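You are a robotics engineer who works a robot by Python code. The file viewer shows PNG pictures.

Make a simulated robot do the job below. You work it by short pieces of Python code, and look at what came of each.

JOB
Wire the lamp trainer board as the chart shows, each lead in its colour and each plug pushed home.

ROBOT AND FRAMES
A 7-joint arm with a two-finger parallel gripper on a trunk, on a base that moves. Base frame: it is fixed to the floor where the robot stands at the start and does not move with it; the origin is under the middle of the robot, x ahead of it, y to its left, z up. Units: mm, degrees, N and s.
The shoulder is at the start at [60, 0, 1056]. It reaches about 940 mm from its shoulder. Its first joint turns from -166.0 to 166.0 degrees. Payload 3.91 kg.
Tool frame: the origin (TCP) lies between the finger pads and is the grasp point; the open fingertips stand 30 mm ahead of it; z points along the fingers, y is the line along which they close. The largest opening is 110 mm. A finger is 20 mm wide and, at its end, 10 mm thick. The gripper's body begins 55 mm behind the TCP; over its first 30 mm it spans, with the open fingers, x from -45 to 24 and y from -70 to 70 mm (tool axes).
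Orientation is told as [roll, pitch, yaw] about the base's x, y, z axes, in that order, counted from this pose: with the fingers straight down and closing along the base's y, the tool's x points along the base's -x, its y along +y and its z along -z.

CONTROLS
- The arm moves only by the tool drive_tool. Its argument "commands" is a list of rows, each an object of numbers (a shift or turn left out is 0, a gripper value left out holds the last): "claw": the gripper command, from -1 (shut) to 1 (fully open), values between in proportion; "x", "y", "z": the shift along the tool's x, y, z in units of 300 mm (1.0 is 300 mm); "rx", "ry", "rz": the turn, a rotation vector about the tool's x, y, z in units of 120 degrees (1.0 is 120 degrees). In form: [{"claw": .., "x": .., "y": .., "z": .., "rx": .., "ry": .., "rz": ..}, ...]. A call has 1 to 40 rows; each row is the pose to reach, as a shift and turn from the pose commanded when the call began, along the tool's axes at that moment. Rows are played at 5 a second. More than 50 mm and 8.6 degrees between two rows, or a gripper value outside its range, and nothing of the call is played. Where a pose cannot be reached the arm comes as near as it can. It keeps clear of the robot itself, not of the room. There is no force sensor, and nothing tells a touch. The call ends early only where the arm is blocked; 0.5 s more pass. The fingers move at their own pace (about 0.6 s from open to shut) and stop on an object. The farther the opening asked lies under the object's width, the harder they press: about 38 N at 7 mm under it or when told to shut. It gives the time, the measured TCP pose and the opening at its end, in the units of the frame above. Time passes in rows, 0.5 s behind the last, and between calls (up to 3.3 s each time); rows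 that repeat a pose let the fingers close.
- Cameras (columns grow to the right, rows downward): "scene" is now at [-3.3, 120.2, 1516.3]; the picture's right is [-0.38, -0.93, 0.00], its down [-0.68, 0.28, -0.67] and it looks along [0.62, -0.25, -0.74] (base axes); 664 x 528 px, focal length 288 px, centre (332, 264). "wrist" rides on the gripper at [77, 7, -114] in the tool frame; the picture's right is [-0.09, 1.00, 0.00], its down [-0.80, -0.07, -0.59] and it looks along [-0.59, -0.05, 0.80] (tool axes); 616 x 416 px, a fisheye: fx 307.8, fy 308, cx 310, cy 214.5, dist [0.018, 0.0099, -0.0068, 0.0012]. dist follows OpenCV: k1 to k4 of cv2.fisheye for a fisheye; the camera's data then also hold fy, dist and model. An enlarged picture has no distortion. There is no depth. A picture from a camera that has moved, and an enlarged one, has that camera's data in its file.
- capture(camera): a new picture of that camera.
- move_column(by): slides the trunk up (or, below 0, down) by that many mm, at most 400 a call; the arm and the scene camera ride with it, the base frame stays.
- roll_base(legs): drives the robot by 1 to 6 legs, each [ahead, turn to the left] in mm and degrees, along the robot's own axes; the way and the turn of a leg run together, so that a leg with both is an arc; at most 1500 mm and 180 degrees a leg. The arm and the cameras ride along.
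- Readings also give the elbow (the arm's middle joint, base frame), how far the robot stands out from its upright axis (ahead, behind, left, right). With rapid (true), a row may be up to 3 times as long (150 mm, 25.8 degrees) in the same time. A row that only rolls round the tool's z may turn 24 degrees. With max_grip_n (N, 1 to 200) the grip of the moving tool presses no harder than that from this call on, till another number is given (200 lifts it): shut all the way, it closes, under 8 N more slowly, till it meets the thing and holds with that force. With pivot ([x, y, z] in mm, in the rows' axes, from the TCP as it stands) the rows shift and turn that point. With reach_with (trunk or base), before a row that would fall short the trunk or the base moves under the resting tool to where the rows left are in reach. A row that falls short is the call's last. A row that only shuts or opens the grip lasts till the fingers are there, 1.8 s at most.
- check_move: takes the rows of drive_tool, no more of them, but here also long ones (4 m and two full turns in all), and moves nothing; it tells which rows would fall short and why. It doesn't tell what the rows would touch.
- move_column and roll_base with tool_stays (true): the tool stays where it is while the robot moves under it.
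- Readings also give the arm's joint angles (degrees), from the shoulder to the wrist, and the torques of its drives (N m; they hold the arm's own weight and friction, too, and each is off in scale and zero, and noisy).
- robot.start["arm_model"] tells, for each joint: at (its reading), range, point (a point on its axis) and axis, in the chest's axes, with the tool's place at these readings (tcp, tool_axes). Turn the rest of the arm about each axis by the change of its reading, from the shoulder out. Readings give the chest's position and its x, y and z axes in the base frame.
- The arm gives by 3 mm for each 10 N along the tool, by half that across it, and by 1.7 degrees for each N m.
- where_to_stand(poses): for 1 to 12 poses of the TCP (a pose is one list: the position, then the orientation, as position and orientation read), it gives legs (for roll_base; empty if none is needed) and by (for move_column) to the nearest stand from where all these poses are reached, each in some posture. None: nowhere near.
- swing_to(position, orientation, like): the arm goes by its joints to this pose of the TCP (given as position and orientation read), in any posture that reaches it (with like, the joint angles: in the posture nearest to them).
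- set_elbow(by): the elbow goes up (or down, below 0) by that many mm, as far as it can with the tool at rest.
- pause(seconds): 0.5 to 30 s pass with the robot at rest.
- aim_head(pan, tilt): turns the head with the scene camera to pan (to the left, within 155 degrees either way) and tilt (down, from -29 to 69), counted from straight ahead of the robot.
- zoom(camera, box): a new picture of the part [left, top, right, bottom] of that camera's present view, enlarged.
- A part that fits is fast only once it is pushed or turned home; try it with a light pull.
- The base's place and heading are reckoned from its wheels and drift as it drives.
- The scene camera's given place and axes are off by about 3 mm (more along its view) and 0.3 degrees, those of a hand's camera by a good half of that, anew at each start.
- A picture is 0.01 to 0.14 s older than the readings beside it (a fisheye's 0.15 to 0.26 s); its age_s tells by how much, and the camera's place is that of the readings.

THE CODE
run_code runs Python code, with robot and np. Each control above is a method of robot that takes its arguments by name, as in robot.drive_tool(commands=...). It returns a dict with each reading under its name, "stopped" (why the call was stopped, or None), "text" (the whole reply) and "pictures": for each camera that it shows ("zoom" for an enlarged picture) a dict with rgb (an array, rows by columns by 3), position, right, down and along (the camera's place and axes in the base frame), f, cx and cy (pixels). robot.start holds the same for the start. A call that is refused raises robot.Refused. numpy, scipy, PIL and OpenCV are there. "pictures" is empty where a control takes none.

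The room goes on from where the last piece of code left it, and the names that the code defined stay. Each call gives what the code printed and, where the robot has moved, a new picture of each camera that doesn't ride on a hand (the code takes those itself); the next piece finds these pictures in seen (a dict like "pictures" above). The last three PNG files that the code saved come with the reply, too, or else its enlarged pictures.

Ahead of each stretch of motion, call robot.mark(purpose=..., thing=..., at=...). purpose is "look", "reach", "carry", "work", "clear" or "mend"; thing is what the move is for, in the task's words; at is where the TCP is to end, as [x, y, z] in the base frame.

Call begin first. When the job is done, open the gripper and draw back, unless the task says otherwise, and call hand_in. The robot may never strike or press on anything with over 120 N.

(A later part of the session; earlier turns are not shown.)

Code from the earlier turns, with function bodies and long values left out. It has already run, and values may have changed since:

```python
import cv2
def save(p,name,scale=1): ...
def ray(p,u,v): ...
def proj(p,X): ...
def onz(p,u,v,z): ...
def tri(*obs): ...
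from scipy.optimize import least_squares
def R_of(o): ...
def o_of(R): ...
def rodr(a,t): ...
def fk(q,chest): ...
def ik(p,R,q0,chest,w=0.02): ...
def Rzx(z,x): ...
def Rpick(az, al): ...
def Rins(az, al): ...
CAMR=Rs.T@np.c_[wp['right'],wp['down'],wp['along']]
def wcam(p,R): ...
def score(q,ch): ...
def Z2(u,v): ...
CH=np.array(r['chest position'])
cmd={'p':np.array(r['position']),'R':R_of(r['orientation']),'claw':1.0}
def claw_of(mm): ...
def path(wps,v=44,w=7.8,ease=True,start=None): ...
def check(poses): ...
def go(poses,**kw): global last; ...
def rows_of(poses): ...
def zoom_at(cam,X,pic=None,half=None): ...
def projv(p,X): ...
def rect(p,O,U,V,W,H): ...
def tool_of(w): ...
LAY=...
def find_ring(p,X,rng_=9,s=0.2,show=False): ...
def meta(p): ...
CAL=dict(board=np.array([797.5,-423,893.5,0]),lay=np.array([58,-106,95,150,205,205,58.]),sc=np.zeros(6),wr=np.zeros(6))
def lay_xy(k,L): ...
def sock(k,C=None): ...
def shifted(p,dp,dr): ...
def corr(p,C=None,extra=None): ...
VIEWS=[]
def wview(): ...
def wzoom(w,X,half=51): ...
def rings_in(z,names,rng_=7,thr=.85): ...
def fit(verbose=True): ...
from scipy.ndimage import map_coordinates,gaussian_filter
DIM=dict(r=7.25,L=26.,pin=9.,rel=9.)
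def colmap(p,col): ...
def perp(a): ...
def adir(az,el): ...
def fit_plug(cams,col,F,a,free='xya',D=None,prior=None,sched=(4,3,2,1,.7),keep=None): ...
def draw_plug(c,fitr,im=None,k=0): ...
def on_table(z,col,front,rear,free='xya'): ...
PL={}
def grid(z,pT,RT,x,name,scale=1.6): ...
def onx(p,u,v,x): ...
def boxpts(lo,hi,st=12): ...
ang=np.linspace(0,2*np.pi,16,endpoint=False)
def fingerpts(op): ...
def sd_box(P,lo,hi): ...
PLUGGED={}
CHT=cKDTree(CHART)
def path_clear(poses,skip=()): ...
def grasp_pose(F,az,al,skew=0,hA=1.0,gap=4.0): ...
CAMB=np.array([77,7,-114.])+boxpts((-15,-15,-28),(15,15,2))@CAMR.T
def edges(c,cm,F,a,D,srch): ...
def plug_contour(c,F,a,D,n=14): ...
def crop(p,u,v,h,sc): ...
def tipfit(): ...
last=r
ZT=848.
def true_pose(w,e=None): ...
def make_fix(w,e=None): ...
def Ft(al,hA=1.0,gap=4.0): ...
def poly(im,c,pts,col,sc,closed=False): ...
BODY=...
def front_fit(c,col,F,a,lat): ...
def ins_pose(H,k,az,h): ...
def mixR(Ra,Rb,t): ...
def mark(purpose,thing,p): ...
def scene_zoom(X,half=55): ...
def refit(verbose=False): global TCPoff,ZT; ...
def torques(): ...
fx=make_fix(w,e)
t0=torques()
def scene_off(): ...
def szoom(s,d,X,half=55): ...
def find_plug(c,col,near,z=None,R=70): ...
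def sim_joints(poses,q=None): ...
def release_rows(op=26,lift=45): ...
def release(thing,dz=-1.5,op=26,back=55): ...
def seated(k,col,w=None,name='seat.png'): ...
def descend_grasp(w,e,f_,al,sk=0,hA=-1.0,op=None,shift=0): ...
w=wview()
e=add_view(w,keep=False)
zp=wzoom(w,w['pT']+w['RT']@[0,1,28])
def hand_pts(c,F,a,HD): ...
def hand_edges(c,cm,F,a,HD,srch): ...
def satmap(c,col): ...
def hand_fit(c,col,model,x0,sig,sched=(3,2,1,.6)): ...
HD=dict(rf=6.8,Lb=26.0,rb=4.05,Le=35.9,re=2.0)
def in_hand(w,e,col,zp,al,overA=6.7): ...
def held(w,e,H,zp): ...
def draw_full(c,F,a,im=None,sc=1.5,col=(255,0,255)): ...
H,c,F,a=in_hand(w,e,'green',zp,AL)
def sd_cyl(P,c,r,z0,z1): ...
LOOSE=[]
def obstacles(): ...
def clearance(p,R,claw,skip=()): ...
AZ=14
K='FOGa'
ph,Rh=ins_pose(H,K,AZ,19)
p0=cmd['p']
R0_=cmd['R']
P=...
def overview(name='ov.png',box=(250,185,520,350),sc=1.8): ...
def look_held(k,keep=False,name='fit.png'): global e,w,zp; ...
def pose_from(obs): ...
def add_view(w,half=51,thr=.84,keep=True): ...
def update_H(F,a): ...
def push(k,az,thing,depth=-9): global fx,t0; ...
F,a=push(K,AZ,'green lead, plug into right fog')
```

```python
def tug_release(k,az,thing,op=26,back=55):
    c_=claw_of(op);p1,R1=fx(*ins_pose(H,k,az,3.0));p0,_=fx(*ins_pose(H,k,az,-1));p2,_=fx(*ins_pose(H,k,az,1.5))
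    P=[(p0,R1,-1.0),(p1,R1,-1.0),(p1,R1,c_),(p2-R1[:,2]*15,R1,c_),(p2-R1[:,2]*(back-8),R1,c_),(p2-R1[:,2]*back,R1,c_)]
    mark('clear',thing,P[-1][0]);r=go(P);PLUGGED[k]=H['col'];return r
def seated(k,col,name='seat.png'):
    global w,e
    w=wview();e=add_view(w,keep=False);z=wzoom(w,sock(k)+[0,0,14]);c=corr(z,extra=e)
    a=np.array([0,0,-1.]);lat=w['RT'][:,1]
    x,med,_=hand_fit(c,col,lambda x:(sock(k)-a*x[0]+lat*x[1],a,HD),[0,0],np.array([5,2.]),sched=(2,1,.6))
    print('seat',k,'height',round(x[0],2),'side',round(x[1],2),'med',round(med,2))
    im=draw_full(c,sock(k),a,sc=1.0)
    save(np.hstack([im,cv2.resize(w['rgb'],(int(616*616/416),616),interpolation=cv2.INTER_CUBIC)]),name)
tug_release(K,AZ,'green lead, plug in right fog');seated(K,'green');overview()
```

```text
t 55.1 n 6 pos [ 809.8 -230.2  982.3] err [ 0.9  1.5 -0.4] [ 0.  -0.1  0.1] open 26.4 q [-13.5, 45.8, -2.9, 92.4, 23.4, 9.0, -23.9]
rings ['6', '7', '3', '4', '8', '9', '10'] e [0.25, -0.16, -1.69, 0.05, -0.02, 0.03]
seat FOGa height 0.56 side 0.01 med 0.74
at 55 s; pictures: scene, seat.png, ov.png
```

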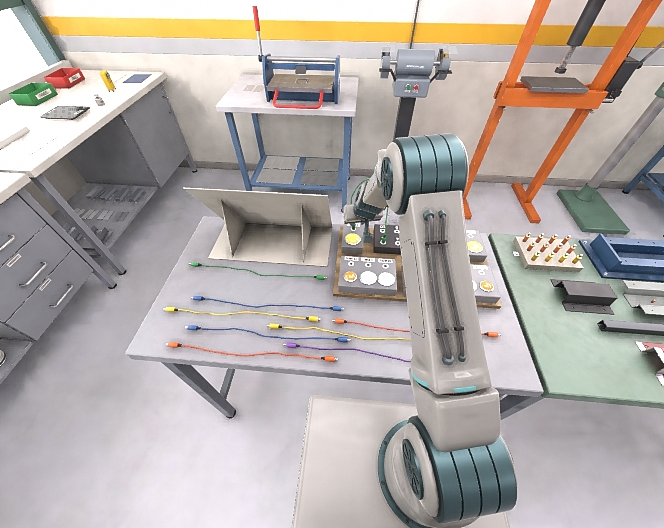

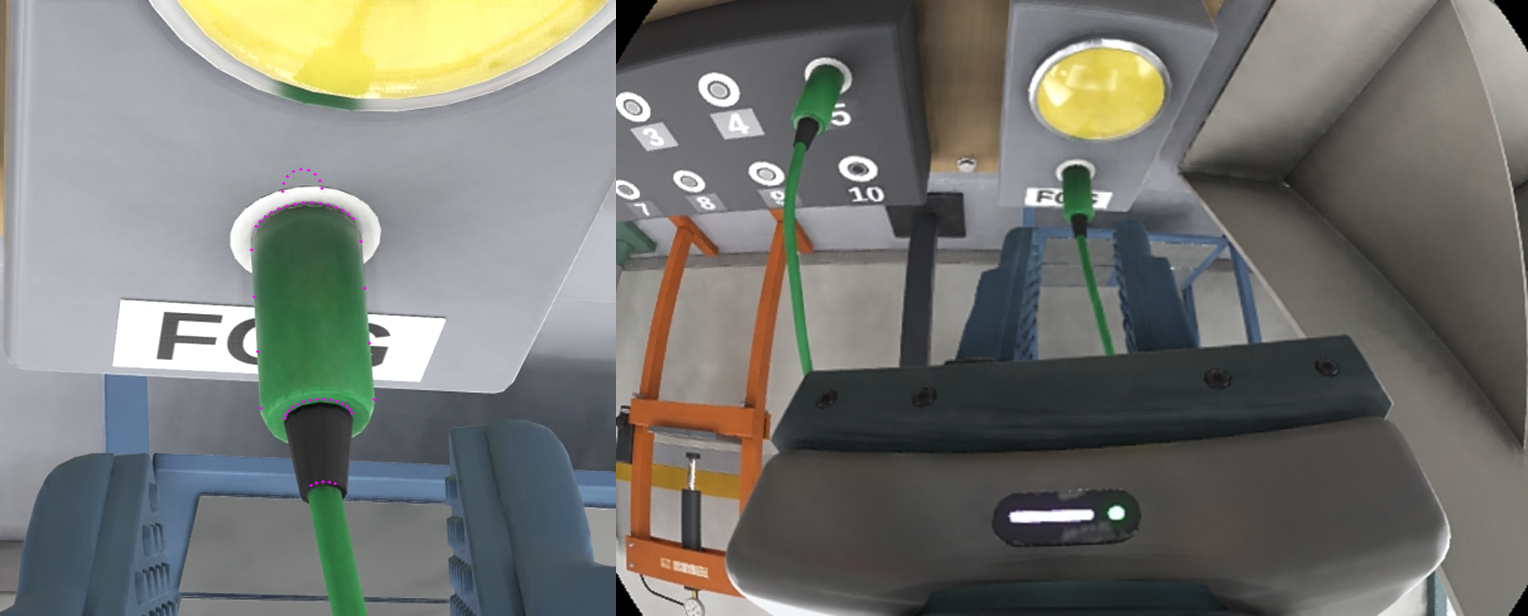

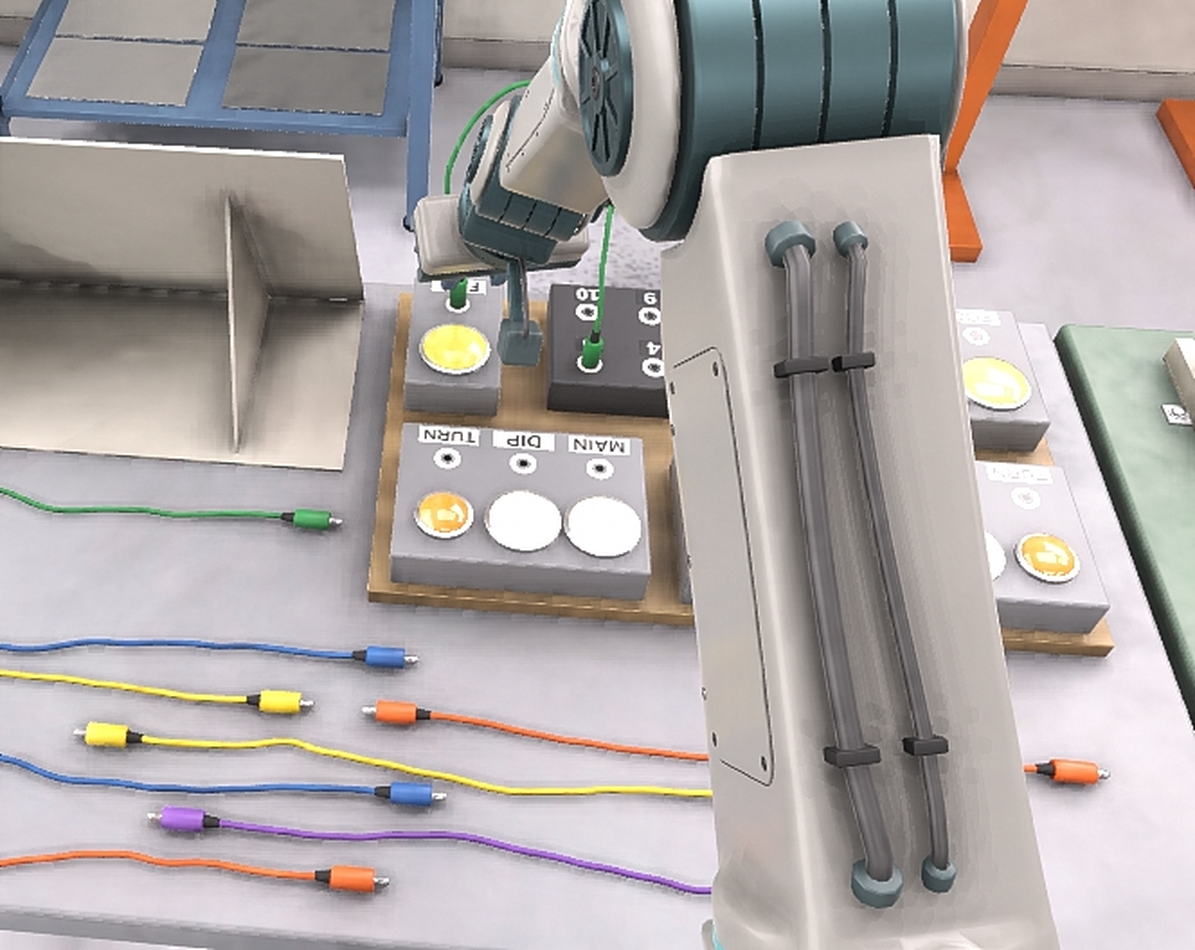

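```python
import itertools
from scipy.optimize import minimize
LEADS={'5':('FOGa','green'),'4':('TURNa','orange'),'10':('HORN','purple'),'8':('DIPa','yellow'),'1':('MAINa','blue'),'3':('DIPb','yellow'),'7':('TURNb','orange'),'6':('MAINb','blue'),'2':('FOGb','green')}
print('lead length',np.linalg.norm(PL['g2R']['F']-PL['g2L']['F'])-72,np.linalg.norm(PL['or3R']['F']-PL['or3L']['F'])-72)
def arch(k1,k2,L=395,n=40):
    a_,b_=sock(k1)+[0,0,36],sock(k2)+[0,0,36];s_=np.linalg.norm(b_-a_);ds=L/n
    th0=np.linspace(np.pi/2,-np.pi/2,n+1)
    def full(t): return np.r_[np.pi/2,t,-np.pi/2]
    def mid(t): f=full(t);return (f[1:]+f[:-1])/2
    r_=minimize(lambda t:np.sum(np.diff(full(t))**2)*n,th0[1:-1],constraints=[dict(type='eq',fun=lambda t:[np.cos(mid(t)).sum()*ds/100-s_/100,np.sin(mid(t)).sum()*ds/100])],method='SLSQP')
    m=mid(r_.x);u=np.r_[0,np.cumsum(np.cos(m))*ds];z=np.r_[0,np.cumsum(np.sin(m))*ds]
    return a_+np.outer(u,(b_-a_)/s_)+np.outer(z,[0,0,1])
ARCH={k:arch(k,v[0]) for k,v in LEADS.items()}
print({k:round(v[:,2].max()) for k,v in ARCH.items()})
def hand_sd(X,p,R):
    T=(X-p)@R;Tc=(T-[77,7,-114])@CAMR
    d=[sd_box(T,(-10,-22,-55),(10,22,30)),sd_box(T,(-27,-56,-112),(29,56,-54)),sd_box(T,(-45,-18,-88),(-24,18,-53)),sd_box(Tc,(-15,-15,-28),(15,15,2)),sd_box(T,(40,0,-135),(80,14,-115)),sd_cyl(T,(0,0),48,-250,-112)]
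    return np.min(d,axis=0)
Hn=dict(F=Ft(33,0,5)[0],a=Ft(33)[1]);AZS=list(range(-90,91,10));PEN={};OKAZ={}
for k in LEADS:
    if k=='5': continue
    OKAZ[k]=[]
    for az in AZS:
        p_,R_=ins_pose(Hn,k,az,0);wr=p_-R_[:,2]*205
        if np.linalg.norm(wr-(CH+[60,0,0]))>715 or CHT.query(wr)[0]<95: continue
        OKAZ[k].append(az)
        for j in LEADS:
            if j!=k: PEN[k,az,j]=float(np.min([hand_sd(ARCH[j],p_-R_[:,2]*b,R_).min() for b in (0,40,90)]))
    print(k,OKAZ[k][0],OKAZ[k][-1])
def cost(k,az,prev): return sum(max(0,10-PEN[k,az,j])**2 for j in prev)
from functools import lru_cache
@lru_cache(None)
def bestaz(k,prev): return min((cost(k,az,prev)+abs(az-20)*.3,az) for az in OKAZ[k])
res=[]
for o in itertools.permutations([k for k in LEADS if k!='5']):
    t=0;azs=[]
    for i,k in enumerate(o):
        c_,az=bestaz(k,frozenset(('5',)+o[:i]));t+=c_;azs.append(az)
    res.append((round(t),o,azs))
res.sort()
for t,o,azs in res[:12]: print(t,[(k,az,round(min(PEN[k,az,j] for j in ('5',)+o[:i]))) for i,(k,az) in enumerate(zip(o,azs))])
```

```text
lead length 385.65321515412575 385.8468182370949
{'5': 1099, '4': 1085, '10': 1083, '8': 1074, '1': 1074, '3': 1086, '7': 1072, '6': 1091, '2': 1090}
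4 -90 90
10 -40 90
8 -90 80
1 -90 90
3 -90 90
7 -90 70
6 -90 60
2 -90 90
754 [('10', 80, 10), ('4', 80, 20), ('8', 30, 20), ('7', 20, 32), ('3', 40, 9), ('6', 60, 4), ('1', 90, 6), ('2', 0, -11)]
762 [('10', 80, 10), ('8', 30, 27), ('4', 70, 7), ('7', 20, 32), ('3', 40, 9), ('6', 60, 4), ('1', 90, 6), ('2', 0, -11)]
764 [('10', 80, 10), ('4', 80, 20), ('8', 30, 20), ('3', 40, 9), ('7', 50, 9), ('6', 60, 4), ('1', 90, 6), ('2', 0, -11)]
772 [('10', 80, 10), ('8', 30, 27), ('4', 70, 7), ('3', 40, 9), ('7', 50, 9), ('6', 60, 4), ('1', 90, 6), ('2', 0, -11)]
779 [('10', 80, 10), ('4', 80, 20), ('3', 40, 9), ('8', 80, 12), ('7', 50, 9), ('6', 60, 4), ('1', 90, 6), ('2', 0, -11)]
783 [('4', 20, 32), ('10', 90, 3), ('8', 30, 20), ('7', 20, 32), ('3', 40, 9), ('6', 60, 4), ('1', 90, 6), ('2', 0, -11)]
793 [('4', 20, 32), ('10', 90, 3), ('8', 30, 20), ('3', 40, 9), ('7', 50, 9), ('6', 60, 4), ('1', 90, 6), ('2', 0, -11)]
805 [('10', 80, 10), ('8', 30, 27), ('7', 20, 32), ('4', 70, 3), ('3', 40, 9), ('6', 60, 4), ('1', 90, 6), ('2', 0, -11)]
808 [('4', 20, 32), ('10', 90, 3), ('3', 40, 9), ('8', 80, 12), ('7', 50, 9), ('6', 60, 4), ('1', 90, 6), ('2', 0, -11)]
809 [('4', 20, 32), ('3', 20, 32), ('10', 90, 3), ('8', 80, 12), ('7', 50, 9), ('6', 60, 4), ('1', 90, 6), ('2', 0, -11)]
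812 [('3', 20, 65), ('4', 10, 13), ('10', 90, 3), ('8', 80, 12), ('7', 50, 9), ('6', 60, 4), ('1', 90, 6), ('2', 0, -11)]
815 [('10', 80, 10), ('4', 80, 20), ('8', 30, 20), ('7', 20, 32), ('3', 40, 9), ('1', 90, 6), ('6', 60, 2), ('2', 0, -11)]
at 55 s; pictures: none, as the robot has not moved
```

```python
PENV={}
for k in OKAZ:
    for az in OKAZ[k]:
        p_,R_=ins_pose(Hn,k,az,0)
        for j in LEADS:
            if j!=k:
                a1=min(hand_sd(ARCH[j],p_-R_[:,2]*b,R_).min() for b in range(0,240,25));a2=min(hand_sd(ARCH[j],p_+[0,0,b],R_).min() for b in range(0,220,25))
                PENV[k,az,j]=(a1,a2)
def own(k,az):
    d_=sock(LEADS[k][0])-sock(k);an=abs((np.degrees(np.arctan2(d_[1],d_[0]))-(az+180)+180)%360-180);return max(0,40-an)**2*.3
@lru_cache(None)
def bestaz(k,prev): return min((sum(max(0,8-PENV[k,az,j][m])**2 for j in prev)+own(k,az)+abs(az-10)*.3,az,m) for az in OKAZ[k] for m in (0,1))
res=[]
for o in itertools.permutations([k for k in LEADS if k!='5']):
    t=0;azs=[]
    for i,k in enumerate(o):
        c_,az,m=bestaz(k,frozenset(('5',)+o[:i]));t+=c_;azs.append((az,m))
    res.append((round(t),o,azs))
res.sort()
def show(rs):
    for t,o,azs in rs: print(t,[(k,az,'AV'[m],round(min(PENV[k,az,j][m] for j in ('5',)+o[:i]))) for i,(k,(az,m)) in enumerate(zip(o,azs))])
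show(res[:4])
for pos in range(0,6):
    print('2 at',pos);show([x for x in res if x[1].index('2')==pos][:3])
```

```text
670 [('3', 10, 'A', 55), ('4', 10, 'A', 13), ('10', 90, 'V', 3), ('8', 80, 'A', 12), ('7', 70, 'A', 43), ('6', 60, 'A', 4), ('1', 90, 'A', 6), ('2', 0, 'A', -11)]
670 [('4', 10, 'A', 30), ('3', 10, 'A', 30), ('10', 90, 'V', 3), ('8', 80, 'A', 12), ('7', 70, 'A', 43), ('6', 60, 'A', 4), ('1', 90, 'A', 6), ('2', 0, 'A', -11)]
676 [('10', 80, 'A', 10), ('4', 70, 'A', 8), ('8', 20, 'V', 11), ('3', 90, 'A', 31), ('7', 70, 'A', 43), ('6', 60, 'A', 4), ('1', 90, 'A', 6), ('2', 0, 'A', -11)]
676 [('10', 80, 'A', 10), ('8', 20, 'V', 11), ('4', 70, 'A', 7), ('3', 90, 'A', 31), ('7', 70, 'A', 43), ('6', 60, 'A', 4), ('1', 90, 'A', 6), ('2', 0, 'A', -11)]
2 at 0
1035 [('2', 10, 'A', 100), ('6', 40, 'A', 6), ('7', -90, 'V', 17), ('8', -10, 'A', 4), ('3', 10, 'A', 16), ('10', -40, 'A', -11), ('4', -10, 'A', -7), ('1', 80, 'A', -4)]
1046 [('2', 10, 'A', 100), ('6', 40, 'A', 6), ('7', -90, 'V', 17), ('8', -10, 'A', 4), ('3', 10, 'A', 16), ('4', 10, 'A', 13), ('1', 80, 'A', -4), ('10', -40, 'A', -13)]
1046 [('2', 10, 'A', 100), ('6', 40, 'A', 6), ('7', -90, 'V', 17), ('8', -10, 'A', 4), ('3', 10, 'A', 16), ('4', 10, 'A', 13), ('10', -40, 'A', -13), ('1', 80, 'A', -4)]
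2 at 1
1040 [('6', 40, 'A', 169), ('2', -20, 'A', 16), ('7', -90, 'V', 17), ('8', -10, 'A', 4), ('3', 10, 'A', 16), ('10', -40, 'A', -11), ('4', -10, 'A', -7), ('1', 80, 'A', -4)]
1050 [('6', 40, 'A', 169), ('2', -20, 'A', 16), ('7', -90, 'V', 17), ('8', -10, 'A', 4), ('3', 10, 'A', 16), ('4', 10, 'A', 13), ('1', 80, 'A', -4), ('10', -40, 'A', -13)]
1050 [('6', 40, 'A', 169), ('2', -20, 'A', 16), ('7', -90, 'V', 17), ('8', -10, 'A', 4), ('3', 10, 'A', 16), ('4', 10, 'A', 13), ('10', -40, 'A', -13), ('1', 80, 'A', -4)]
2 at 2
1017 [('6', 40, 'A', 169), ('7', -10, 'A', 7), ('2', -20, 'A', 16), ('8', -10, 'A', 4), ('3', 10, 'A', 16), ('10', -40, 'A', -11), ('4', -10, 'A', -7), ('1', 80, 'A', -4)]
1027 [('6', 40, 'A', 169), ('7', -10, 'A', 7), ('2', -20, 'A', 16), ('8', -10, 'A', 4), ('3', 10, 'A', 16), ('4', 10, 'A', 13), ('1', 80, 'A', -4), ('10', -40, 'A', -13)]
1027 [('6', 40, 'A', 169), ('7', -10, 'A', 7), ('2', -20, 'A', 16), ('8', -10, 'A', 4), ('3', 10, 'A', 16), ('4', 10, 'A', 13), ('10', -40, 'A', -13), ('1', 80, 'A', -4)]
2 at 3
974 [('6', 40, 'A', 169), ('7', -10, 'A', 7), ('8', 10, 'A', 8), ('2', -20, 'A', 16), ('3', 10, 'A', 16), ('10', -40, 'A', -11), ('4', -10, 'A', -7), ('1', 80, 'A', -4)]
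974 [('6', 40, 'A', 169), ('8', 10, 'A', 17), ('7', -10, 'A', 7), ('2', -20, 'A', 16), ('3', 10, 'A', 16), ('10', -40, 'A', -11), ('4', -10, 'A', -7), ('1', 80, 'A', -4)]
974 [('8', 10, 'A', 48), ('6', 40, 'A', 82), ('7', -10, 'A', 7), ('2', -20, 'A', 16), ('3', 10, 'A', 16), ('10', -40, 'A', -11), ('4', -10, 'A', -7), ('1', 80, 'A', -4)]
2 at 4
905 [('10', 80, 'A', 10), ('4', 70, 'A', 8), ('8', 20, 'V', 11), ('7', 0, 'A', 12), ('2', 10, 'A', 13), ('3', 30, 'V', -3), ('6', 50, 'A', -9), ('1', 80, 'A', -4)]
905 [('10', 80, 'A', 10), ('8', 20, 'V', 11), ('4', 70, 'A', 7), ('7', 0, 'A', 12), ('2', 10, 'A', 13), ('3', 30, 'V', -3), ('6', 50, 'A', -9), ('1', 80, 'A', -4)]
911 [('4', 10, 'A', 30), ('10', 90, 'A', 3), ('8', 20, 'V', 11), ('7', 0, 'A', 12), ('2', 10, 'A', 13), ('3', 30, 'V', -3), ('6', 50, 'A', -9), ('1', 80, 'A', -4)]
2 at 5
818 [('10', 80, 'A', 10), ('4', 70, 'A', 8), ('8', 20, 'V', 11), ('7', 0, 'A', 12), ('6', 60, 'A', 4), ('2', -10, 'V', -3), ('3', 30, 'V', -3), ('1', 80, 'A', -4)]
819 [('10', 80, 'A', 10), ('8', 20, 'V', 11), ('4', 70, 'A', 7), ('7', 0, 'A', 12), ('6', 60, 'A', 4), ('2', -10, 'V', -3), ('3', 30, 'V', -3), ('1', 80, 'A', -4)]
824 [('4', 10, 'A', 30), ('10', 90, 'A', 3), ('8', 20, 'V', 11), ('7', 0, 'A', 12), ('6', 60, 'A', 4), ('2', -10, 'V', -3), ('3', 30, 'V', -3), ('1', 80, 'A', -4)]
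at 55 s; pictures: none, as the robot has not moved
```

```python
for pre in (('4','2'),('4','3','2'),('4','8','2'),('7','2'),('4','7','2'),('4','3','10'),('4','8','7','2'),('4','10','8')):
    print(pre);show([x for x in res if x[1][:len(pre)]==pre][:3])
```

```text
('4', '2')
1255 [('4', 10, 'A', 30), ('2', 10, 'A', 61), ('3', 10, 'A', 16), ('6', 40, 'A', 6), ('1', 60, 'A', 8), ('7', -90, 'V', 3), ('8', -90, 'V', -10), ('10', -40, 'A', -13)]
1255 [('4', 10, 'A', 30), ('2', 10, 'A', 61), ('6', 40, 'A', 6), ('3', 10, 'A', 16), ('1', 60, 'A', 8), ('7', -90, 'V', 3), ('8', -90, 'V', -10), ('10', -40, 'A', -13)]
1328 [('4', 10, 'A', 30), ('2', 10, 'A', 61), ('6', 40, 'A', 6), ('1', 50, 'A', 16), ('7', -90, 'V', 8), ('3', 20, 'A', 1), ('8', -90, 'V', -10), ('10', -40, 'A', -13)]
('4', '3', '2')
1261 [('4', 10, 'A', 30), ('3', 10, 'A', 30), ('2', -10, 'A', 14), ('6', 40, 'A', 6), ('1', 60, 'A', 8), ('7', -90, 'V', 3), ('8', -90, 'V', -10), ('10', -40, 'A', -13)]
1353 [('4', 10, 'A', 30), ('3', 10, 'A', 30), ('2', -10, 'A', 14), ('1', 60, 'A', 8), ('6', -90, 'A', 0), ('7', -90, 'V', 3), ('8', -90, 'V', -10), ('10', -40, 'A', -13)]
1414 [('4', 10, 'A', 30), ('3', 10, 'A', 30), ('2', -10, 'A', 14), ('6', 40, 'A', 6), ('7', -90, 'V', 3), ('1', 80, 'A', -4), ('8', -90, 'V', -10), ('10', -40, 'A', -13)]
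('4', '8', '2')
1726 [('4', 10, 'A', 30), ('8', 20, 'A', 13), ('2', 10, 'A', 61), ('6', 40, 'A', 6), ('7', -30, 'A', -15), ('3', 10, 'A', 16), ('1', 80, 'A', -4), ('10', -40, 'A', -13)]
1726 [('4', 10, 'A', 30), ('8', 20, 'A', 13), ('2', 10, 'A', 61), ('6', 40, 'A', 6), ('7', -30, 'A', -15), ('3', 10, 'A', 16), ('10', -40, 'A', -13), ('1', 80, 'A', -4)]
1824 [('4', 10, 'A', 30), ('8', 20, 'A', 13), ('2', 10, 'A', 61), ('6', 40, 'A', 6), ('7', -30, 'A', -15), ('1', 80, 'A', -4), ('3', 20, 'A', 1), ('10', -40, 'A', -13)]
('7', '2')
1400 [('7', 0, 'A', 89), ('2', 10, 'A', 32), ('6', -90, 'A', -10), ('8', -10, 'A', 4), ('3', 10, 'A', 16), ('10', -40, 'A', -11), ('4', -10, 'A', -7), ('1', 80, 'A', -4)]
1411 [('7', 0, 'A', 89), ('2', 10, 'A', 32), ('6', -90, 'A', -10), ('8', -10, 'A', 4), ('3', 10, 'A', 16), ('4', 10, 'A', 13), ('1', 80, 'A', -4), ('10', -40, 'A', -13)]
1411 [('7', 0, 'A', 89), ('2', 10, 'A', 32), ('6', -90, 'A', -10), ('8', -10, 'A', 4), ('3', 10, 'A', 16), ('4', 10, 'A', 13), ('10', -40, 'A', -13), ('1', 80, 'A', -4)]
('4', '7', '2')
1654 [('4', 10, 'A', 30), ('7', 0, 'A', 45), ('2', 10, 'A', 32), ('1', 0, 'A', 8), ('3', 20, 'A', 1), ('6', -90, 'A', -10), ('8', -90, 'V', -10), ('10', -40, 'A', -13)]
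1684 [('4', 10, 'A', 30), ('7', 0, 'A', 45), ('2', 10, 'A', 32), ('1', 0, 'A', 8), ('6', -90, 'A', -10), ('3', 20, 'A', 1), ('8', -90, 'V', -10), ('10', -40, 'A', -13)]
1684 [('4', 10, 'A', 30), ('7', 0, 'A', 45), ('2', 10, 'A', 32), ('1', 0, 'A', 8), ('6', -90, 'A', -10), ('8', -90, 'V', -10), ('3', 20, 'A', 1), ('10', -40, 'A', -13)]
('4', '3', '10')
670 [('4', 10, 'A', 30), ('3', 10, 'A', 30), ('10', 90, 'V', 3), ('8', 80, 'A', 12), ('7', 70, 'A', 43), ('6', 60, 'A', 4), ('1', 90, 'A', 6), ('2', 0, 'A', -11)]
703 [('4', 10, 'A', 30), ('3', 10, 'A', 30), ('10', 90, 'V', 3), ('8', 80, 'A', 12), ('7', 70, 'A', 43), ('1', 90, 'A', 6), ('6', 60, 'A', 2), ('2', 0, 'A', -11)]
788 [('4', 10, 'A', 30), ('3', 10, 'A', 30), ('10', 90, 'V', 3), ('8', 80, 'A', 12), ('7', 70, 'A', 43), ('6', 60, 'A', 4), ('2', -10, 'A', -13), ('1', 80, 'A', -4)]
('4', '8', '7', '2')
1399 [('4', 10, 'A', 30), ('8', 20, 'A', 13), ('7', 0, 'A', 17), ('2', 10, 'A', 32), ('3', 10, 'A', 16), ('10', -40, 'A', -13), ('6', 50, 'A', -9), ('1', 80, 'A', -4)]
1399 [('4', 10, 'A', 30), ('8', 20, 'A', 13), ('7', 0, 'A', 17), ('2', 10, 'A', 32), ('3', 10, 'A', 16), ('6', 50, 'A', -9), ('1', 80, 'A', -4), ('10', -40, 'A', -13)]
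1399 [('4', 10, 'A', 30), ('8', 20, 'A', 13), ('7', 0, 'A', 17), ('2', 10, 'A', 32), ('3', 10, 'A', 16), ('6', 50, 'A', -9), ('10', -40, 'A', -13), ('1', 80, 'A', -4)]
('4', '10', '8')
682 [('4', 10, 'A', 30), ('10', 90, 'A', 3), ('8', 20, 'V', 11), ('3', 90, 'A', 31), ('7', 70, 'A', 43), ('6', 60, 'A', 4), ('1', 90, 'A', 6), ('2', 0, 'A', -11)]
716 [('4', 10, 'A', 30), ('10', 90, 'A', 3), ('8', 20, 'V', 11), ('3', 90, 'A', 31), ('7', 70, 'A', 43), ('1', 90, 'A', 6), ('6', 60, 'A', 2), ('2', 0, 'A', -11)]
777 [('4', 10, 'A', 30), ('10', 90, 'A', 3), ('8', 20, 'V', 11), ('7', 0, 'A', 12), ('3', 30, 'V', -3), ('6', 60, 'A', 4), ('1', 90, 'A', 6), ('2', 0, 'A', -11)]
at 55 s; pictures: none, as the robot has not moved
```

```python
ARCHES=['5']
def arch_clear(poses,names=None):
    out={}
    for j in (ARCHES if names is None else names):
        d_=[hand_sd(ARCH[j],p,R).min() for p,R,_ in poses];out[j]=(round(float(min(d_))),int(np.argmin(d_)))
    return out
def hover_look(nx,col,name='fit.png'):
    global w,e,zp
    w=wview();e=add_view(w);zp=wzoom(w,nx['F']-nx['a']*12,half=58);cw=corr(zp,extra=e)
    f_=fit_plug([cw],col,nx['F'],nx['a'],'xya',sched=(6,4,3,2,1,.7));print('plug',f_['F'],round(f_['az'],1),round(f_['med'],2),f_['n'])
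    im=draw_full(cw,f_['F'],f_['a'],sc=1.0)
    save(np.hstack([im,cv2.resize(w['rgb'],(912,616),interpolation=cv2.INTER_CUBIC)]),name);return f_
s,d=scene_off();cs=szoom(s,d,(500,-190,857));nx=find_plug(cs,'orange',(504,-195))
AL=33;op=claw_of(26);pg,Rg=grasp_pose(nx['F'],nx['az'],AL);print(clearance(pg,Rg,op,('table',)))
p0,R0_=cmd['p'].copy(),cmd['R'].copy()
P=path([(p0-R0_[:,2]*55+[-15,0,0],R0_),((660,-235,1040),mixR(R0_,Rg,.3)),((530,-225,985),mixR(R0_,Rg,.8)),(pg+[0,0,24],Rg)]);P.append(P[-1])
print(len(P),path_clear(P),arch_clear(P),check(P));print(sim_joints(P)[::4])
```

```text
orange plug [ 504.8 -181.5  856.9] az 89.3 med 0.13 n 48
{'fing': (61.0, 'board'), 'body': (37.4, 'board'), 'cam': (119.2, 'lens-161,150')}
20 {'fing': (25.0, 'table', 18), 'body': (39.0, 'chart', 0), 'cam': (130.6, 'lens-161,150', 0)} {'5': (20, 0)} every row is in reach
[[-13.7  41.8  -3.3  96.2  23.3   9.4 -23.8   0. ]
 [-16.1  29.8  -6.5 108.5  30.5  22.2 -10.2   0. ]
 [-12.2  26.2  -5.3 115.5  42.6  35.2   2.1   0. ]
 [ -4.7  28.2  -1.9 124.6  60.1  43.7   5.8   0. ]
 [  3.5  41.3   2.  130.5  80.   51.3   2.5   0. ]]
at 55 s; pictures: scene, 240_zoom.png, 241_zoom.png, 242_zoom.png
```

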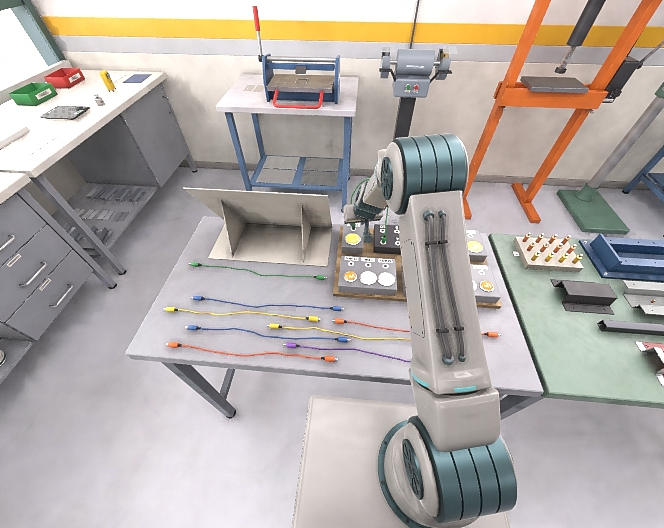

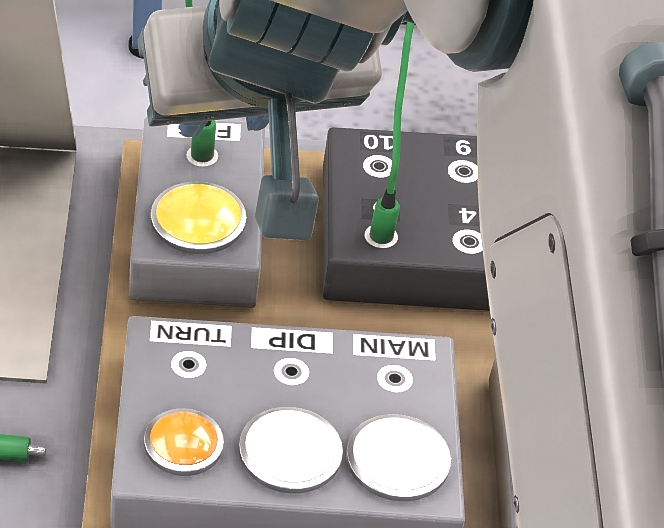

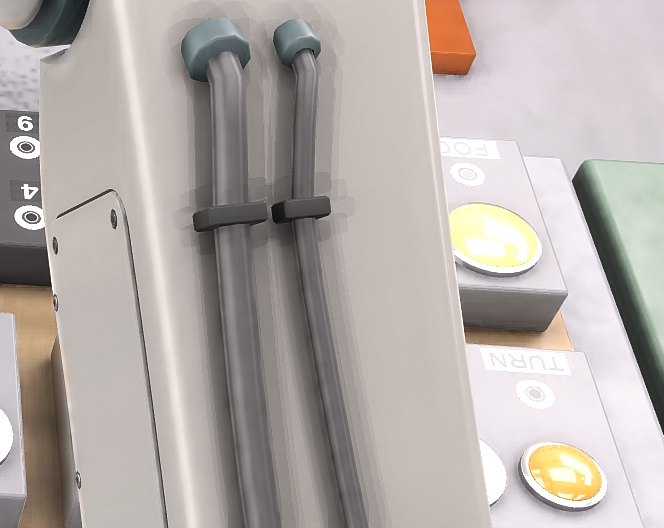

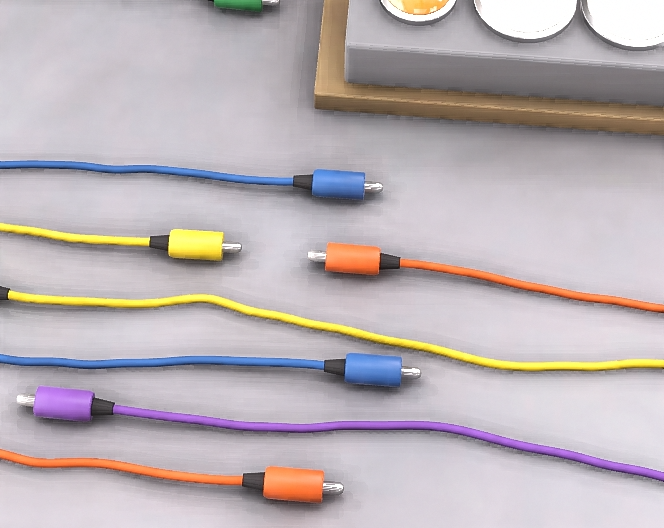

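```python
def finish_grasp(pg,Rg,op):
    return [(pg+[0,0,h],Rg,op) for h in (10,1.5,-3.2)]+[(pg+[0,0,-3.2],Rg,-1.0)]
def grasped(col,al,name='fit.png',overA=6.7):
    global w,e,zp,H
    w=wview();e=add_view(w,keep=False);zp=wzoom(w,w['pT']+w['RT']@[0,1,28],half=58)
    H,c,F,a=in_hand(w,e,col,zp,al,overA);im=draw_full(c,F,a,sc=1.0)
    save(np.hstack([im,cv2.resize(w['rgb'],(912,616),interpolation=cv2.INTER_CUBIC)]),name)
    print('torques',last['joint torques'])
pg,Rg=grasp_pose(nx['F'],nx['az'],AL,hA=0)
P=path([(p0-R0_[:,2]*55+[-15,0,0],R0_),((660,-235,1040),mixR(R0_,Rg,.3)),((530,-225,985),mixR(R0_,Rg,.8)),(pg+[0,0,26],Rg)])+finish_grasp(pg,Rg,op)
mark('reach','orange lead, first plug',pg);r=go(P);grasped('orange',AL);overview()
```

```text
t 60.3 n 23 pos [ 504.1 -214.6  873.2] err [-0.4  1.5  1.8] [0.3 0.1 0. ] open 12.6 q [5.0, 55.1, 2.4, 127.9, 88.9, 55.2, -3.5]
rings [] e [0.0, 0.0, 0.0, 0.0, 0.0, 0.0]
in hand [ 2.61 -0.29 37.19] al 31.19 gap 2.33 A over table 0.58 yaw,tilt [-0.27  1.63] med 0.21
torques [-1.2, -13.97, -0.51, -0.04, -0.25, -0.97, 0.18]
at 60 s; pictures: scene, fit.png, ov.png
```

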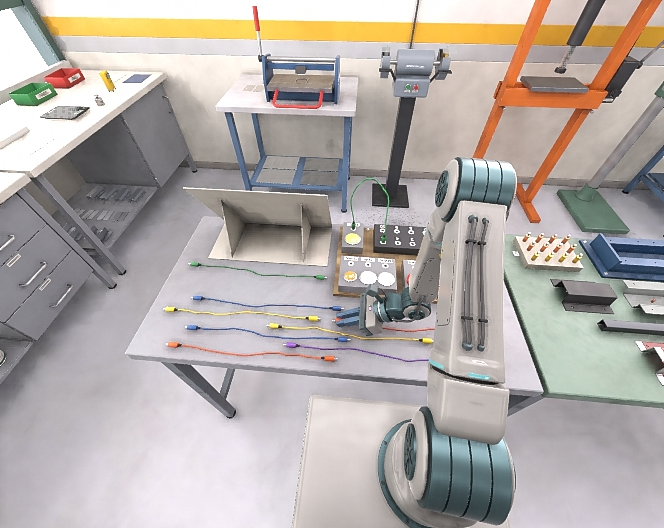

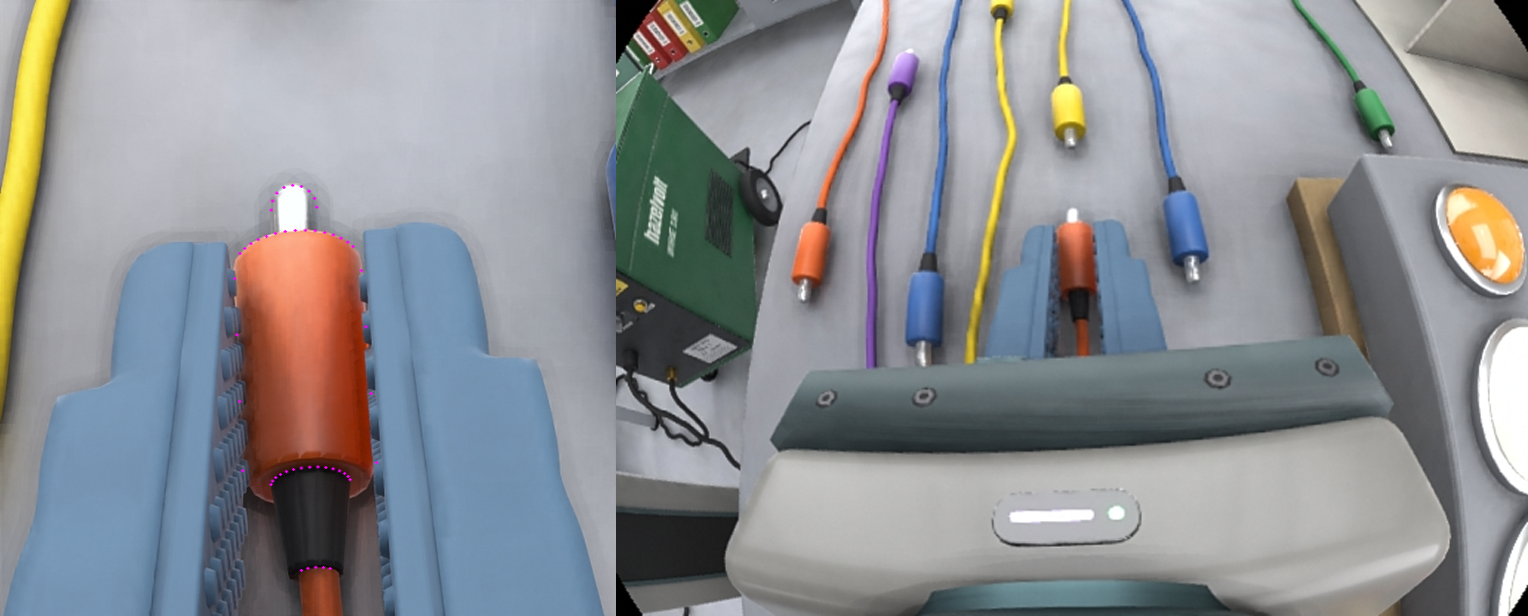

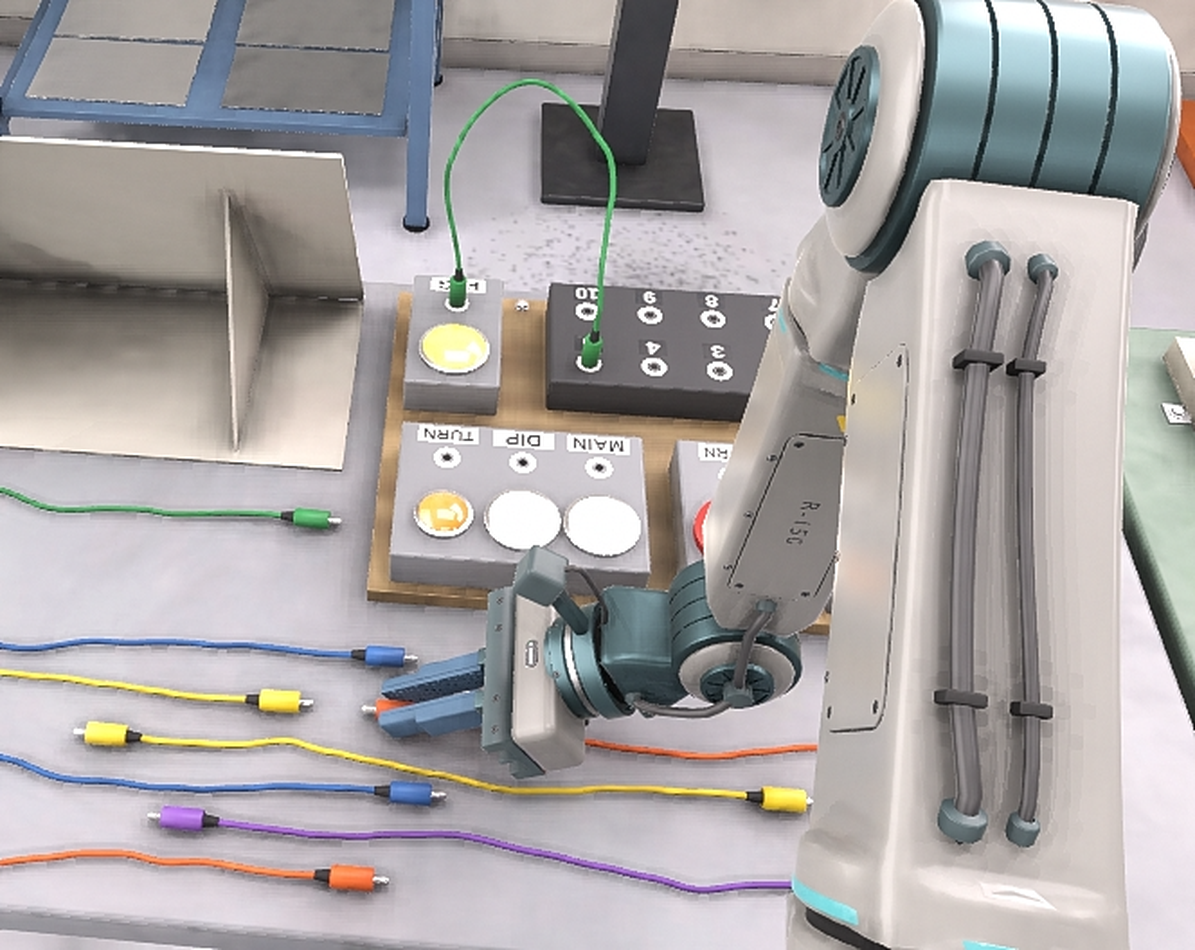

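```python
cmd['p']=cmd['p']+[-.2,1.2,0]
K='TURNa';AZ=0
ph,Rh=ins_pose(H,K,AZ,19);print(clearance(*ins_pose(H,K,AZ,0),claw_of(26),('hlR',)))
p0=cmd['p'];R0_=cmd['R']
P=path([(p0+[0,3,28],R0_),((525,-185,955),mixR(R0_,Rh,.4)),((600,-195,985),mixR(R0_,Rh,.85)),(ph+[-8,2,16],Rh),(ph,Rh)],v=38)
P.append(P[-1])
print(len(P),path_clear(P[1:]),arch_clear(P));ck=check(P);print(ck)
if 'every row' in ck:
    mark('carry','orange lead, plug for right turn',ph);r=go(P)
    F,a=look_held(K,keep=True);overview()
```

```text
{'fing': (17.5, 'lens-161,205'), 'body': (56.2, 'lens-161,150'), 'cam': (95.7, 'lens-161,205')}
19 {'fing': (21.3, 'hlR', 16), 'body': (45.8, 'hlR', 0), 'cam': (109.7, 'lens-161,205', 16)} {'5': (129, 17)}
every row is in reach
t 64.4 n 19 pos [ 675.  -217.8  953.1] err [ 0.8 -0.7  1.1] [ 0.1 -0.   0.3] open 12.6 q [-31.5, 38.6, -14.1, 117.2, 30.4, -4.7, -8.6]
rings ['TURNa', 'DIPa', 'MAINa', 'FOGb', 'HORN', '1', '6', '2', '7', '8', '4', '9', '10'] e [0.25, -0.93, -0.31, -0.05, 0.18, 0.04]
slip along,side,yaw,pivot [-0.16  0.25  0.35  0.26] med 0.22 axis [-0.01  0.   -1.  ]
F - socket [ 1.38 -0.8  20.19] tip [ 1.31 -0.75 10.19]
at 64 s; pictures: scene, fit.png, ov.png
```

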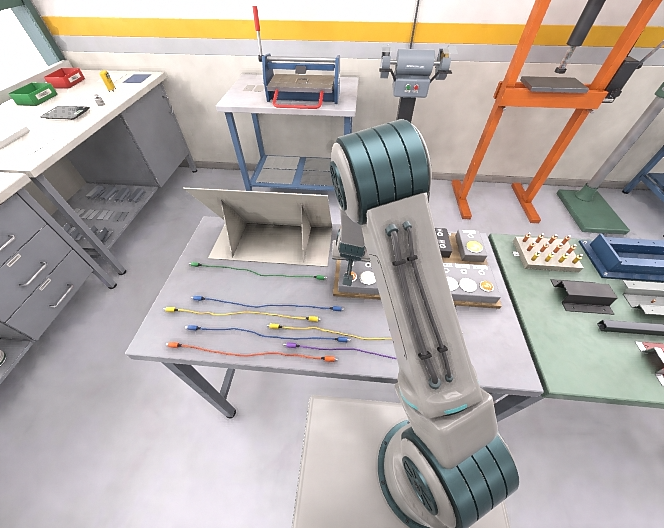

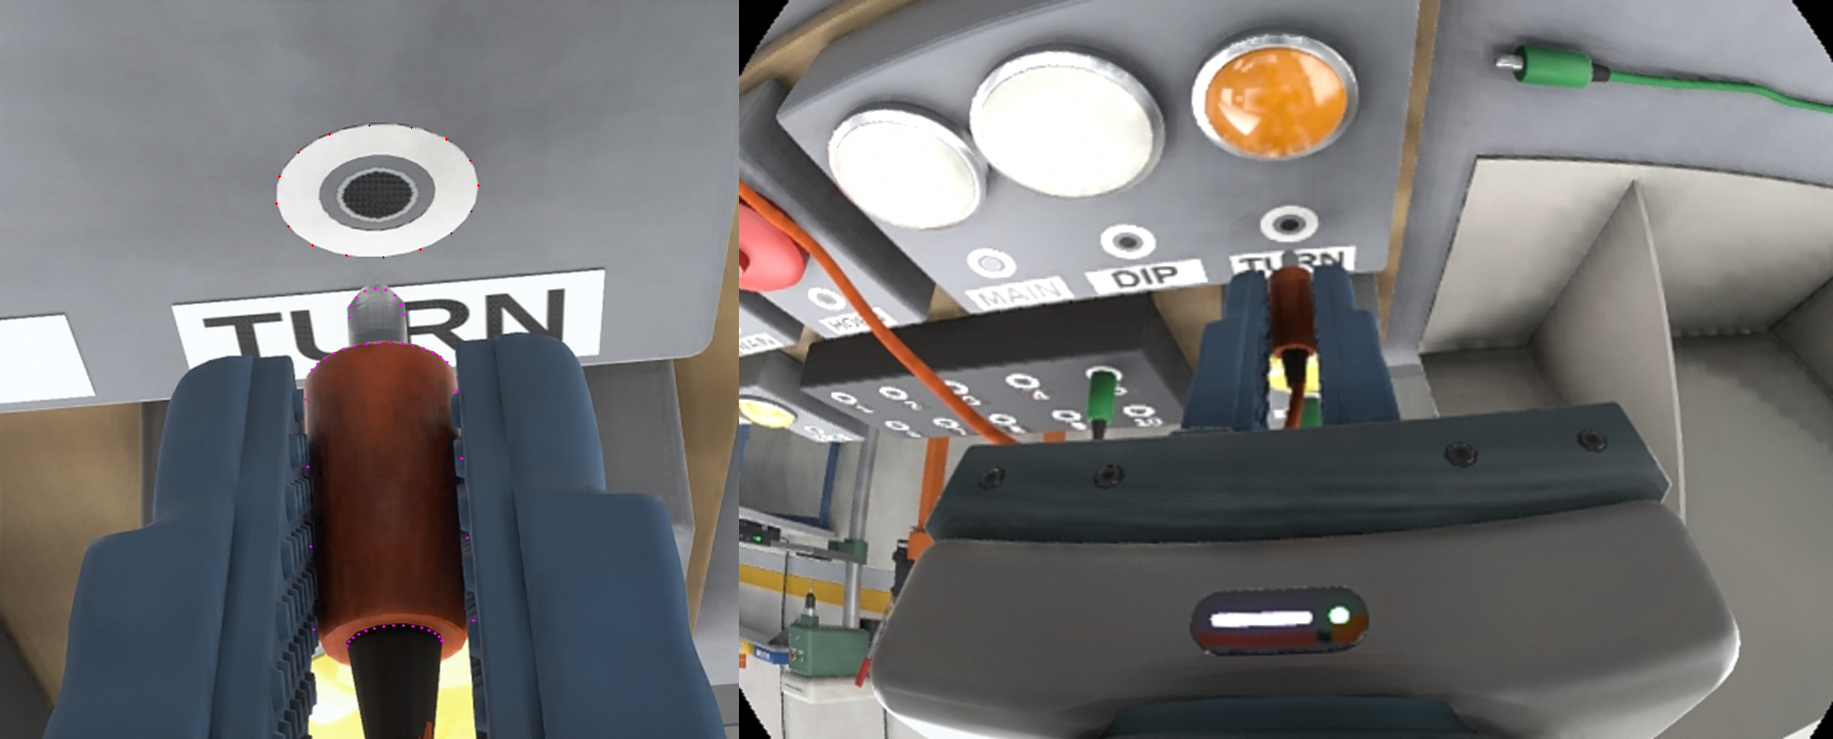

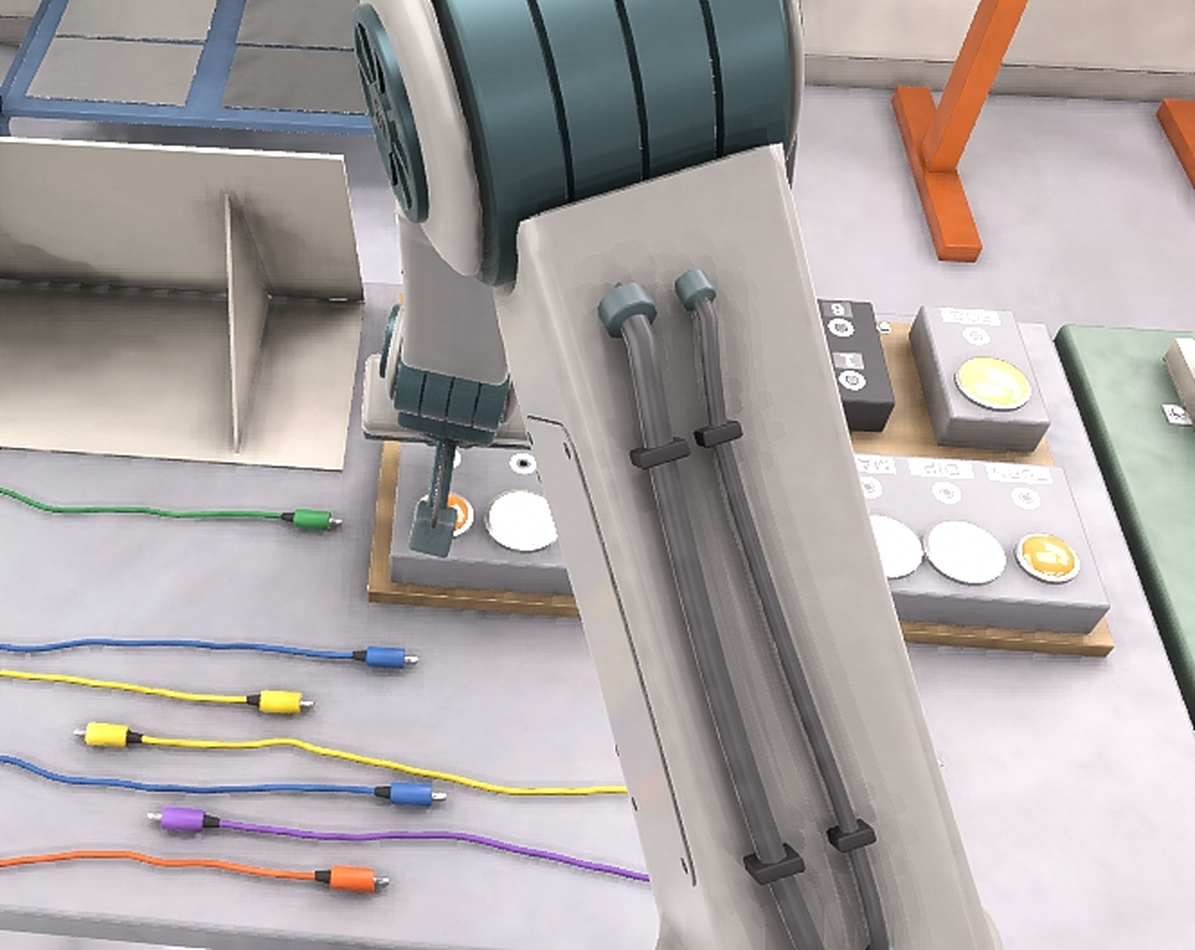

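```python
def ring_local(c,k):
    """shift of the ring's centre, from its outer edge on the side toward the camera"""
    X=sock(k);v=c['position']-X;a0=np.arctan2(v[1],v[0]);g=gaussian_filter(c['rgb'].astype('f4').min(2),.8);d_=np.zeros(2)
    for srch in (2.2,1.2,.6):
        th=a0+np.radians(np.linspace(-68,68,29));U=np.c_[np.cos(th),np.sin(th),0*th];s_=np.arange(-srch,srch+.001,.03)
        P=X+np.r_[d_,0]+U[:,None]*(9.55+s_)[None,:,None];u,v_=projv(c,P);gr=-np.gradient(map_coordinates(g,[v_,u],order=1,mode='nearest'),axis=1)
        off=s_[gr.argmax(1)];d_=d_+least_squares(lambda y:U[:,:2]@y-off,[0,0],loss='cauchy',f_scale=.15).x
    return np.r_[d_,0]
def seat_gap(c,k,col,lat):
    X=sock(k)+ring_local(c,k);a=np.array([0,0,-1.])
    x,med,_=hand_fit(c,col,lambda x:(X-a*x[0]+lat*x[1],a,HD),[0,0],np.array([5,2.]),sched=(2,1,.6))
    print('SEAT',k,'gap',round(x[0],2),'side',round(x[1],2),'med',round(med,2),'ring shift',X-sock(k));return X,x[0]
def push(k,az,thing,depth=-9):
    global fx,t0
    fx=make_fix(w,e);t0=torques()
    P=[(*fx(*ins_pose(H,k,az,h)),-1.0) for h in (15,11.5,8,4,-1,-5,depth,depth)]
    mark('work',thing,P[-1][0]);r=go(P);print('torque change',torques()-t0)
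    F,a=look_held(k);X,g_=seat_gap(corr(zp,extra=e),k,H['col'],w['RT'][:,1]);return F,g_
def seated(k,col,name='seat.png'):
    global w,e
    w=wview();e=add_view(w,keep=False);z=wzoom(w,sock(k)+[0,0,14]);c=corr(z,extra=e)
    X,g_=seat_gap(c,k,col,w['RT'][:,1])
    im=draw_full(c,X,np.array([0,0,-1.]),sc=1.0)
    save(np.hstack([im,cv2.resize(w['rgb'],(912,616),interpolation=cv2.INTER_CUBIC)]),name);return g_
update_H(F,a)
F,g_=push(K,AZ,'orange lead, plug into right turn')
```

```text
cmd-true [-1.49  1.17 -1.05] [ 0.07 -0.08 -0.21]
t 66.1 n 8 pos [ 673.3 -217.6  933.4] err [ 0.7 -1.6 10.6] [ 0.1 -1.3 -0. ] open 12.6 q [-29.8, 41.2, -11.3, 117.7, 29.9, -9.9, -7.5]
torque change [-0.8 10.2  2.9  6.3 -0.1  2.7 -0. ]
rings ['DIPa', 'MAINa', '3', '4', 'FOGb', '1', '6'] e [0.83, 0.04, -0.64, -0.23, 0.26, -0.11]
slip along,side,yaw,pivot [-0.07  0.04 -0.16 -0.4 ] med 0.23 axis [ 0.03 -0.   -1.  ]
F - socket [-0.4   0.08  0.52] tip [-0.14  0.06 -9.48]
SEAT TURNa gap 0.16 side -0.17 med 0.93 ring shift [-0.2  0.2  0. ]
at 66 s; pictures: scene, fit.png
```

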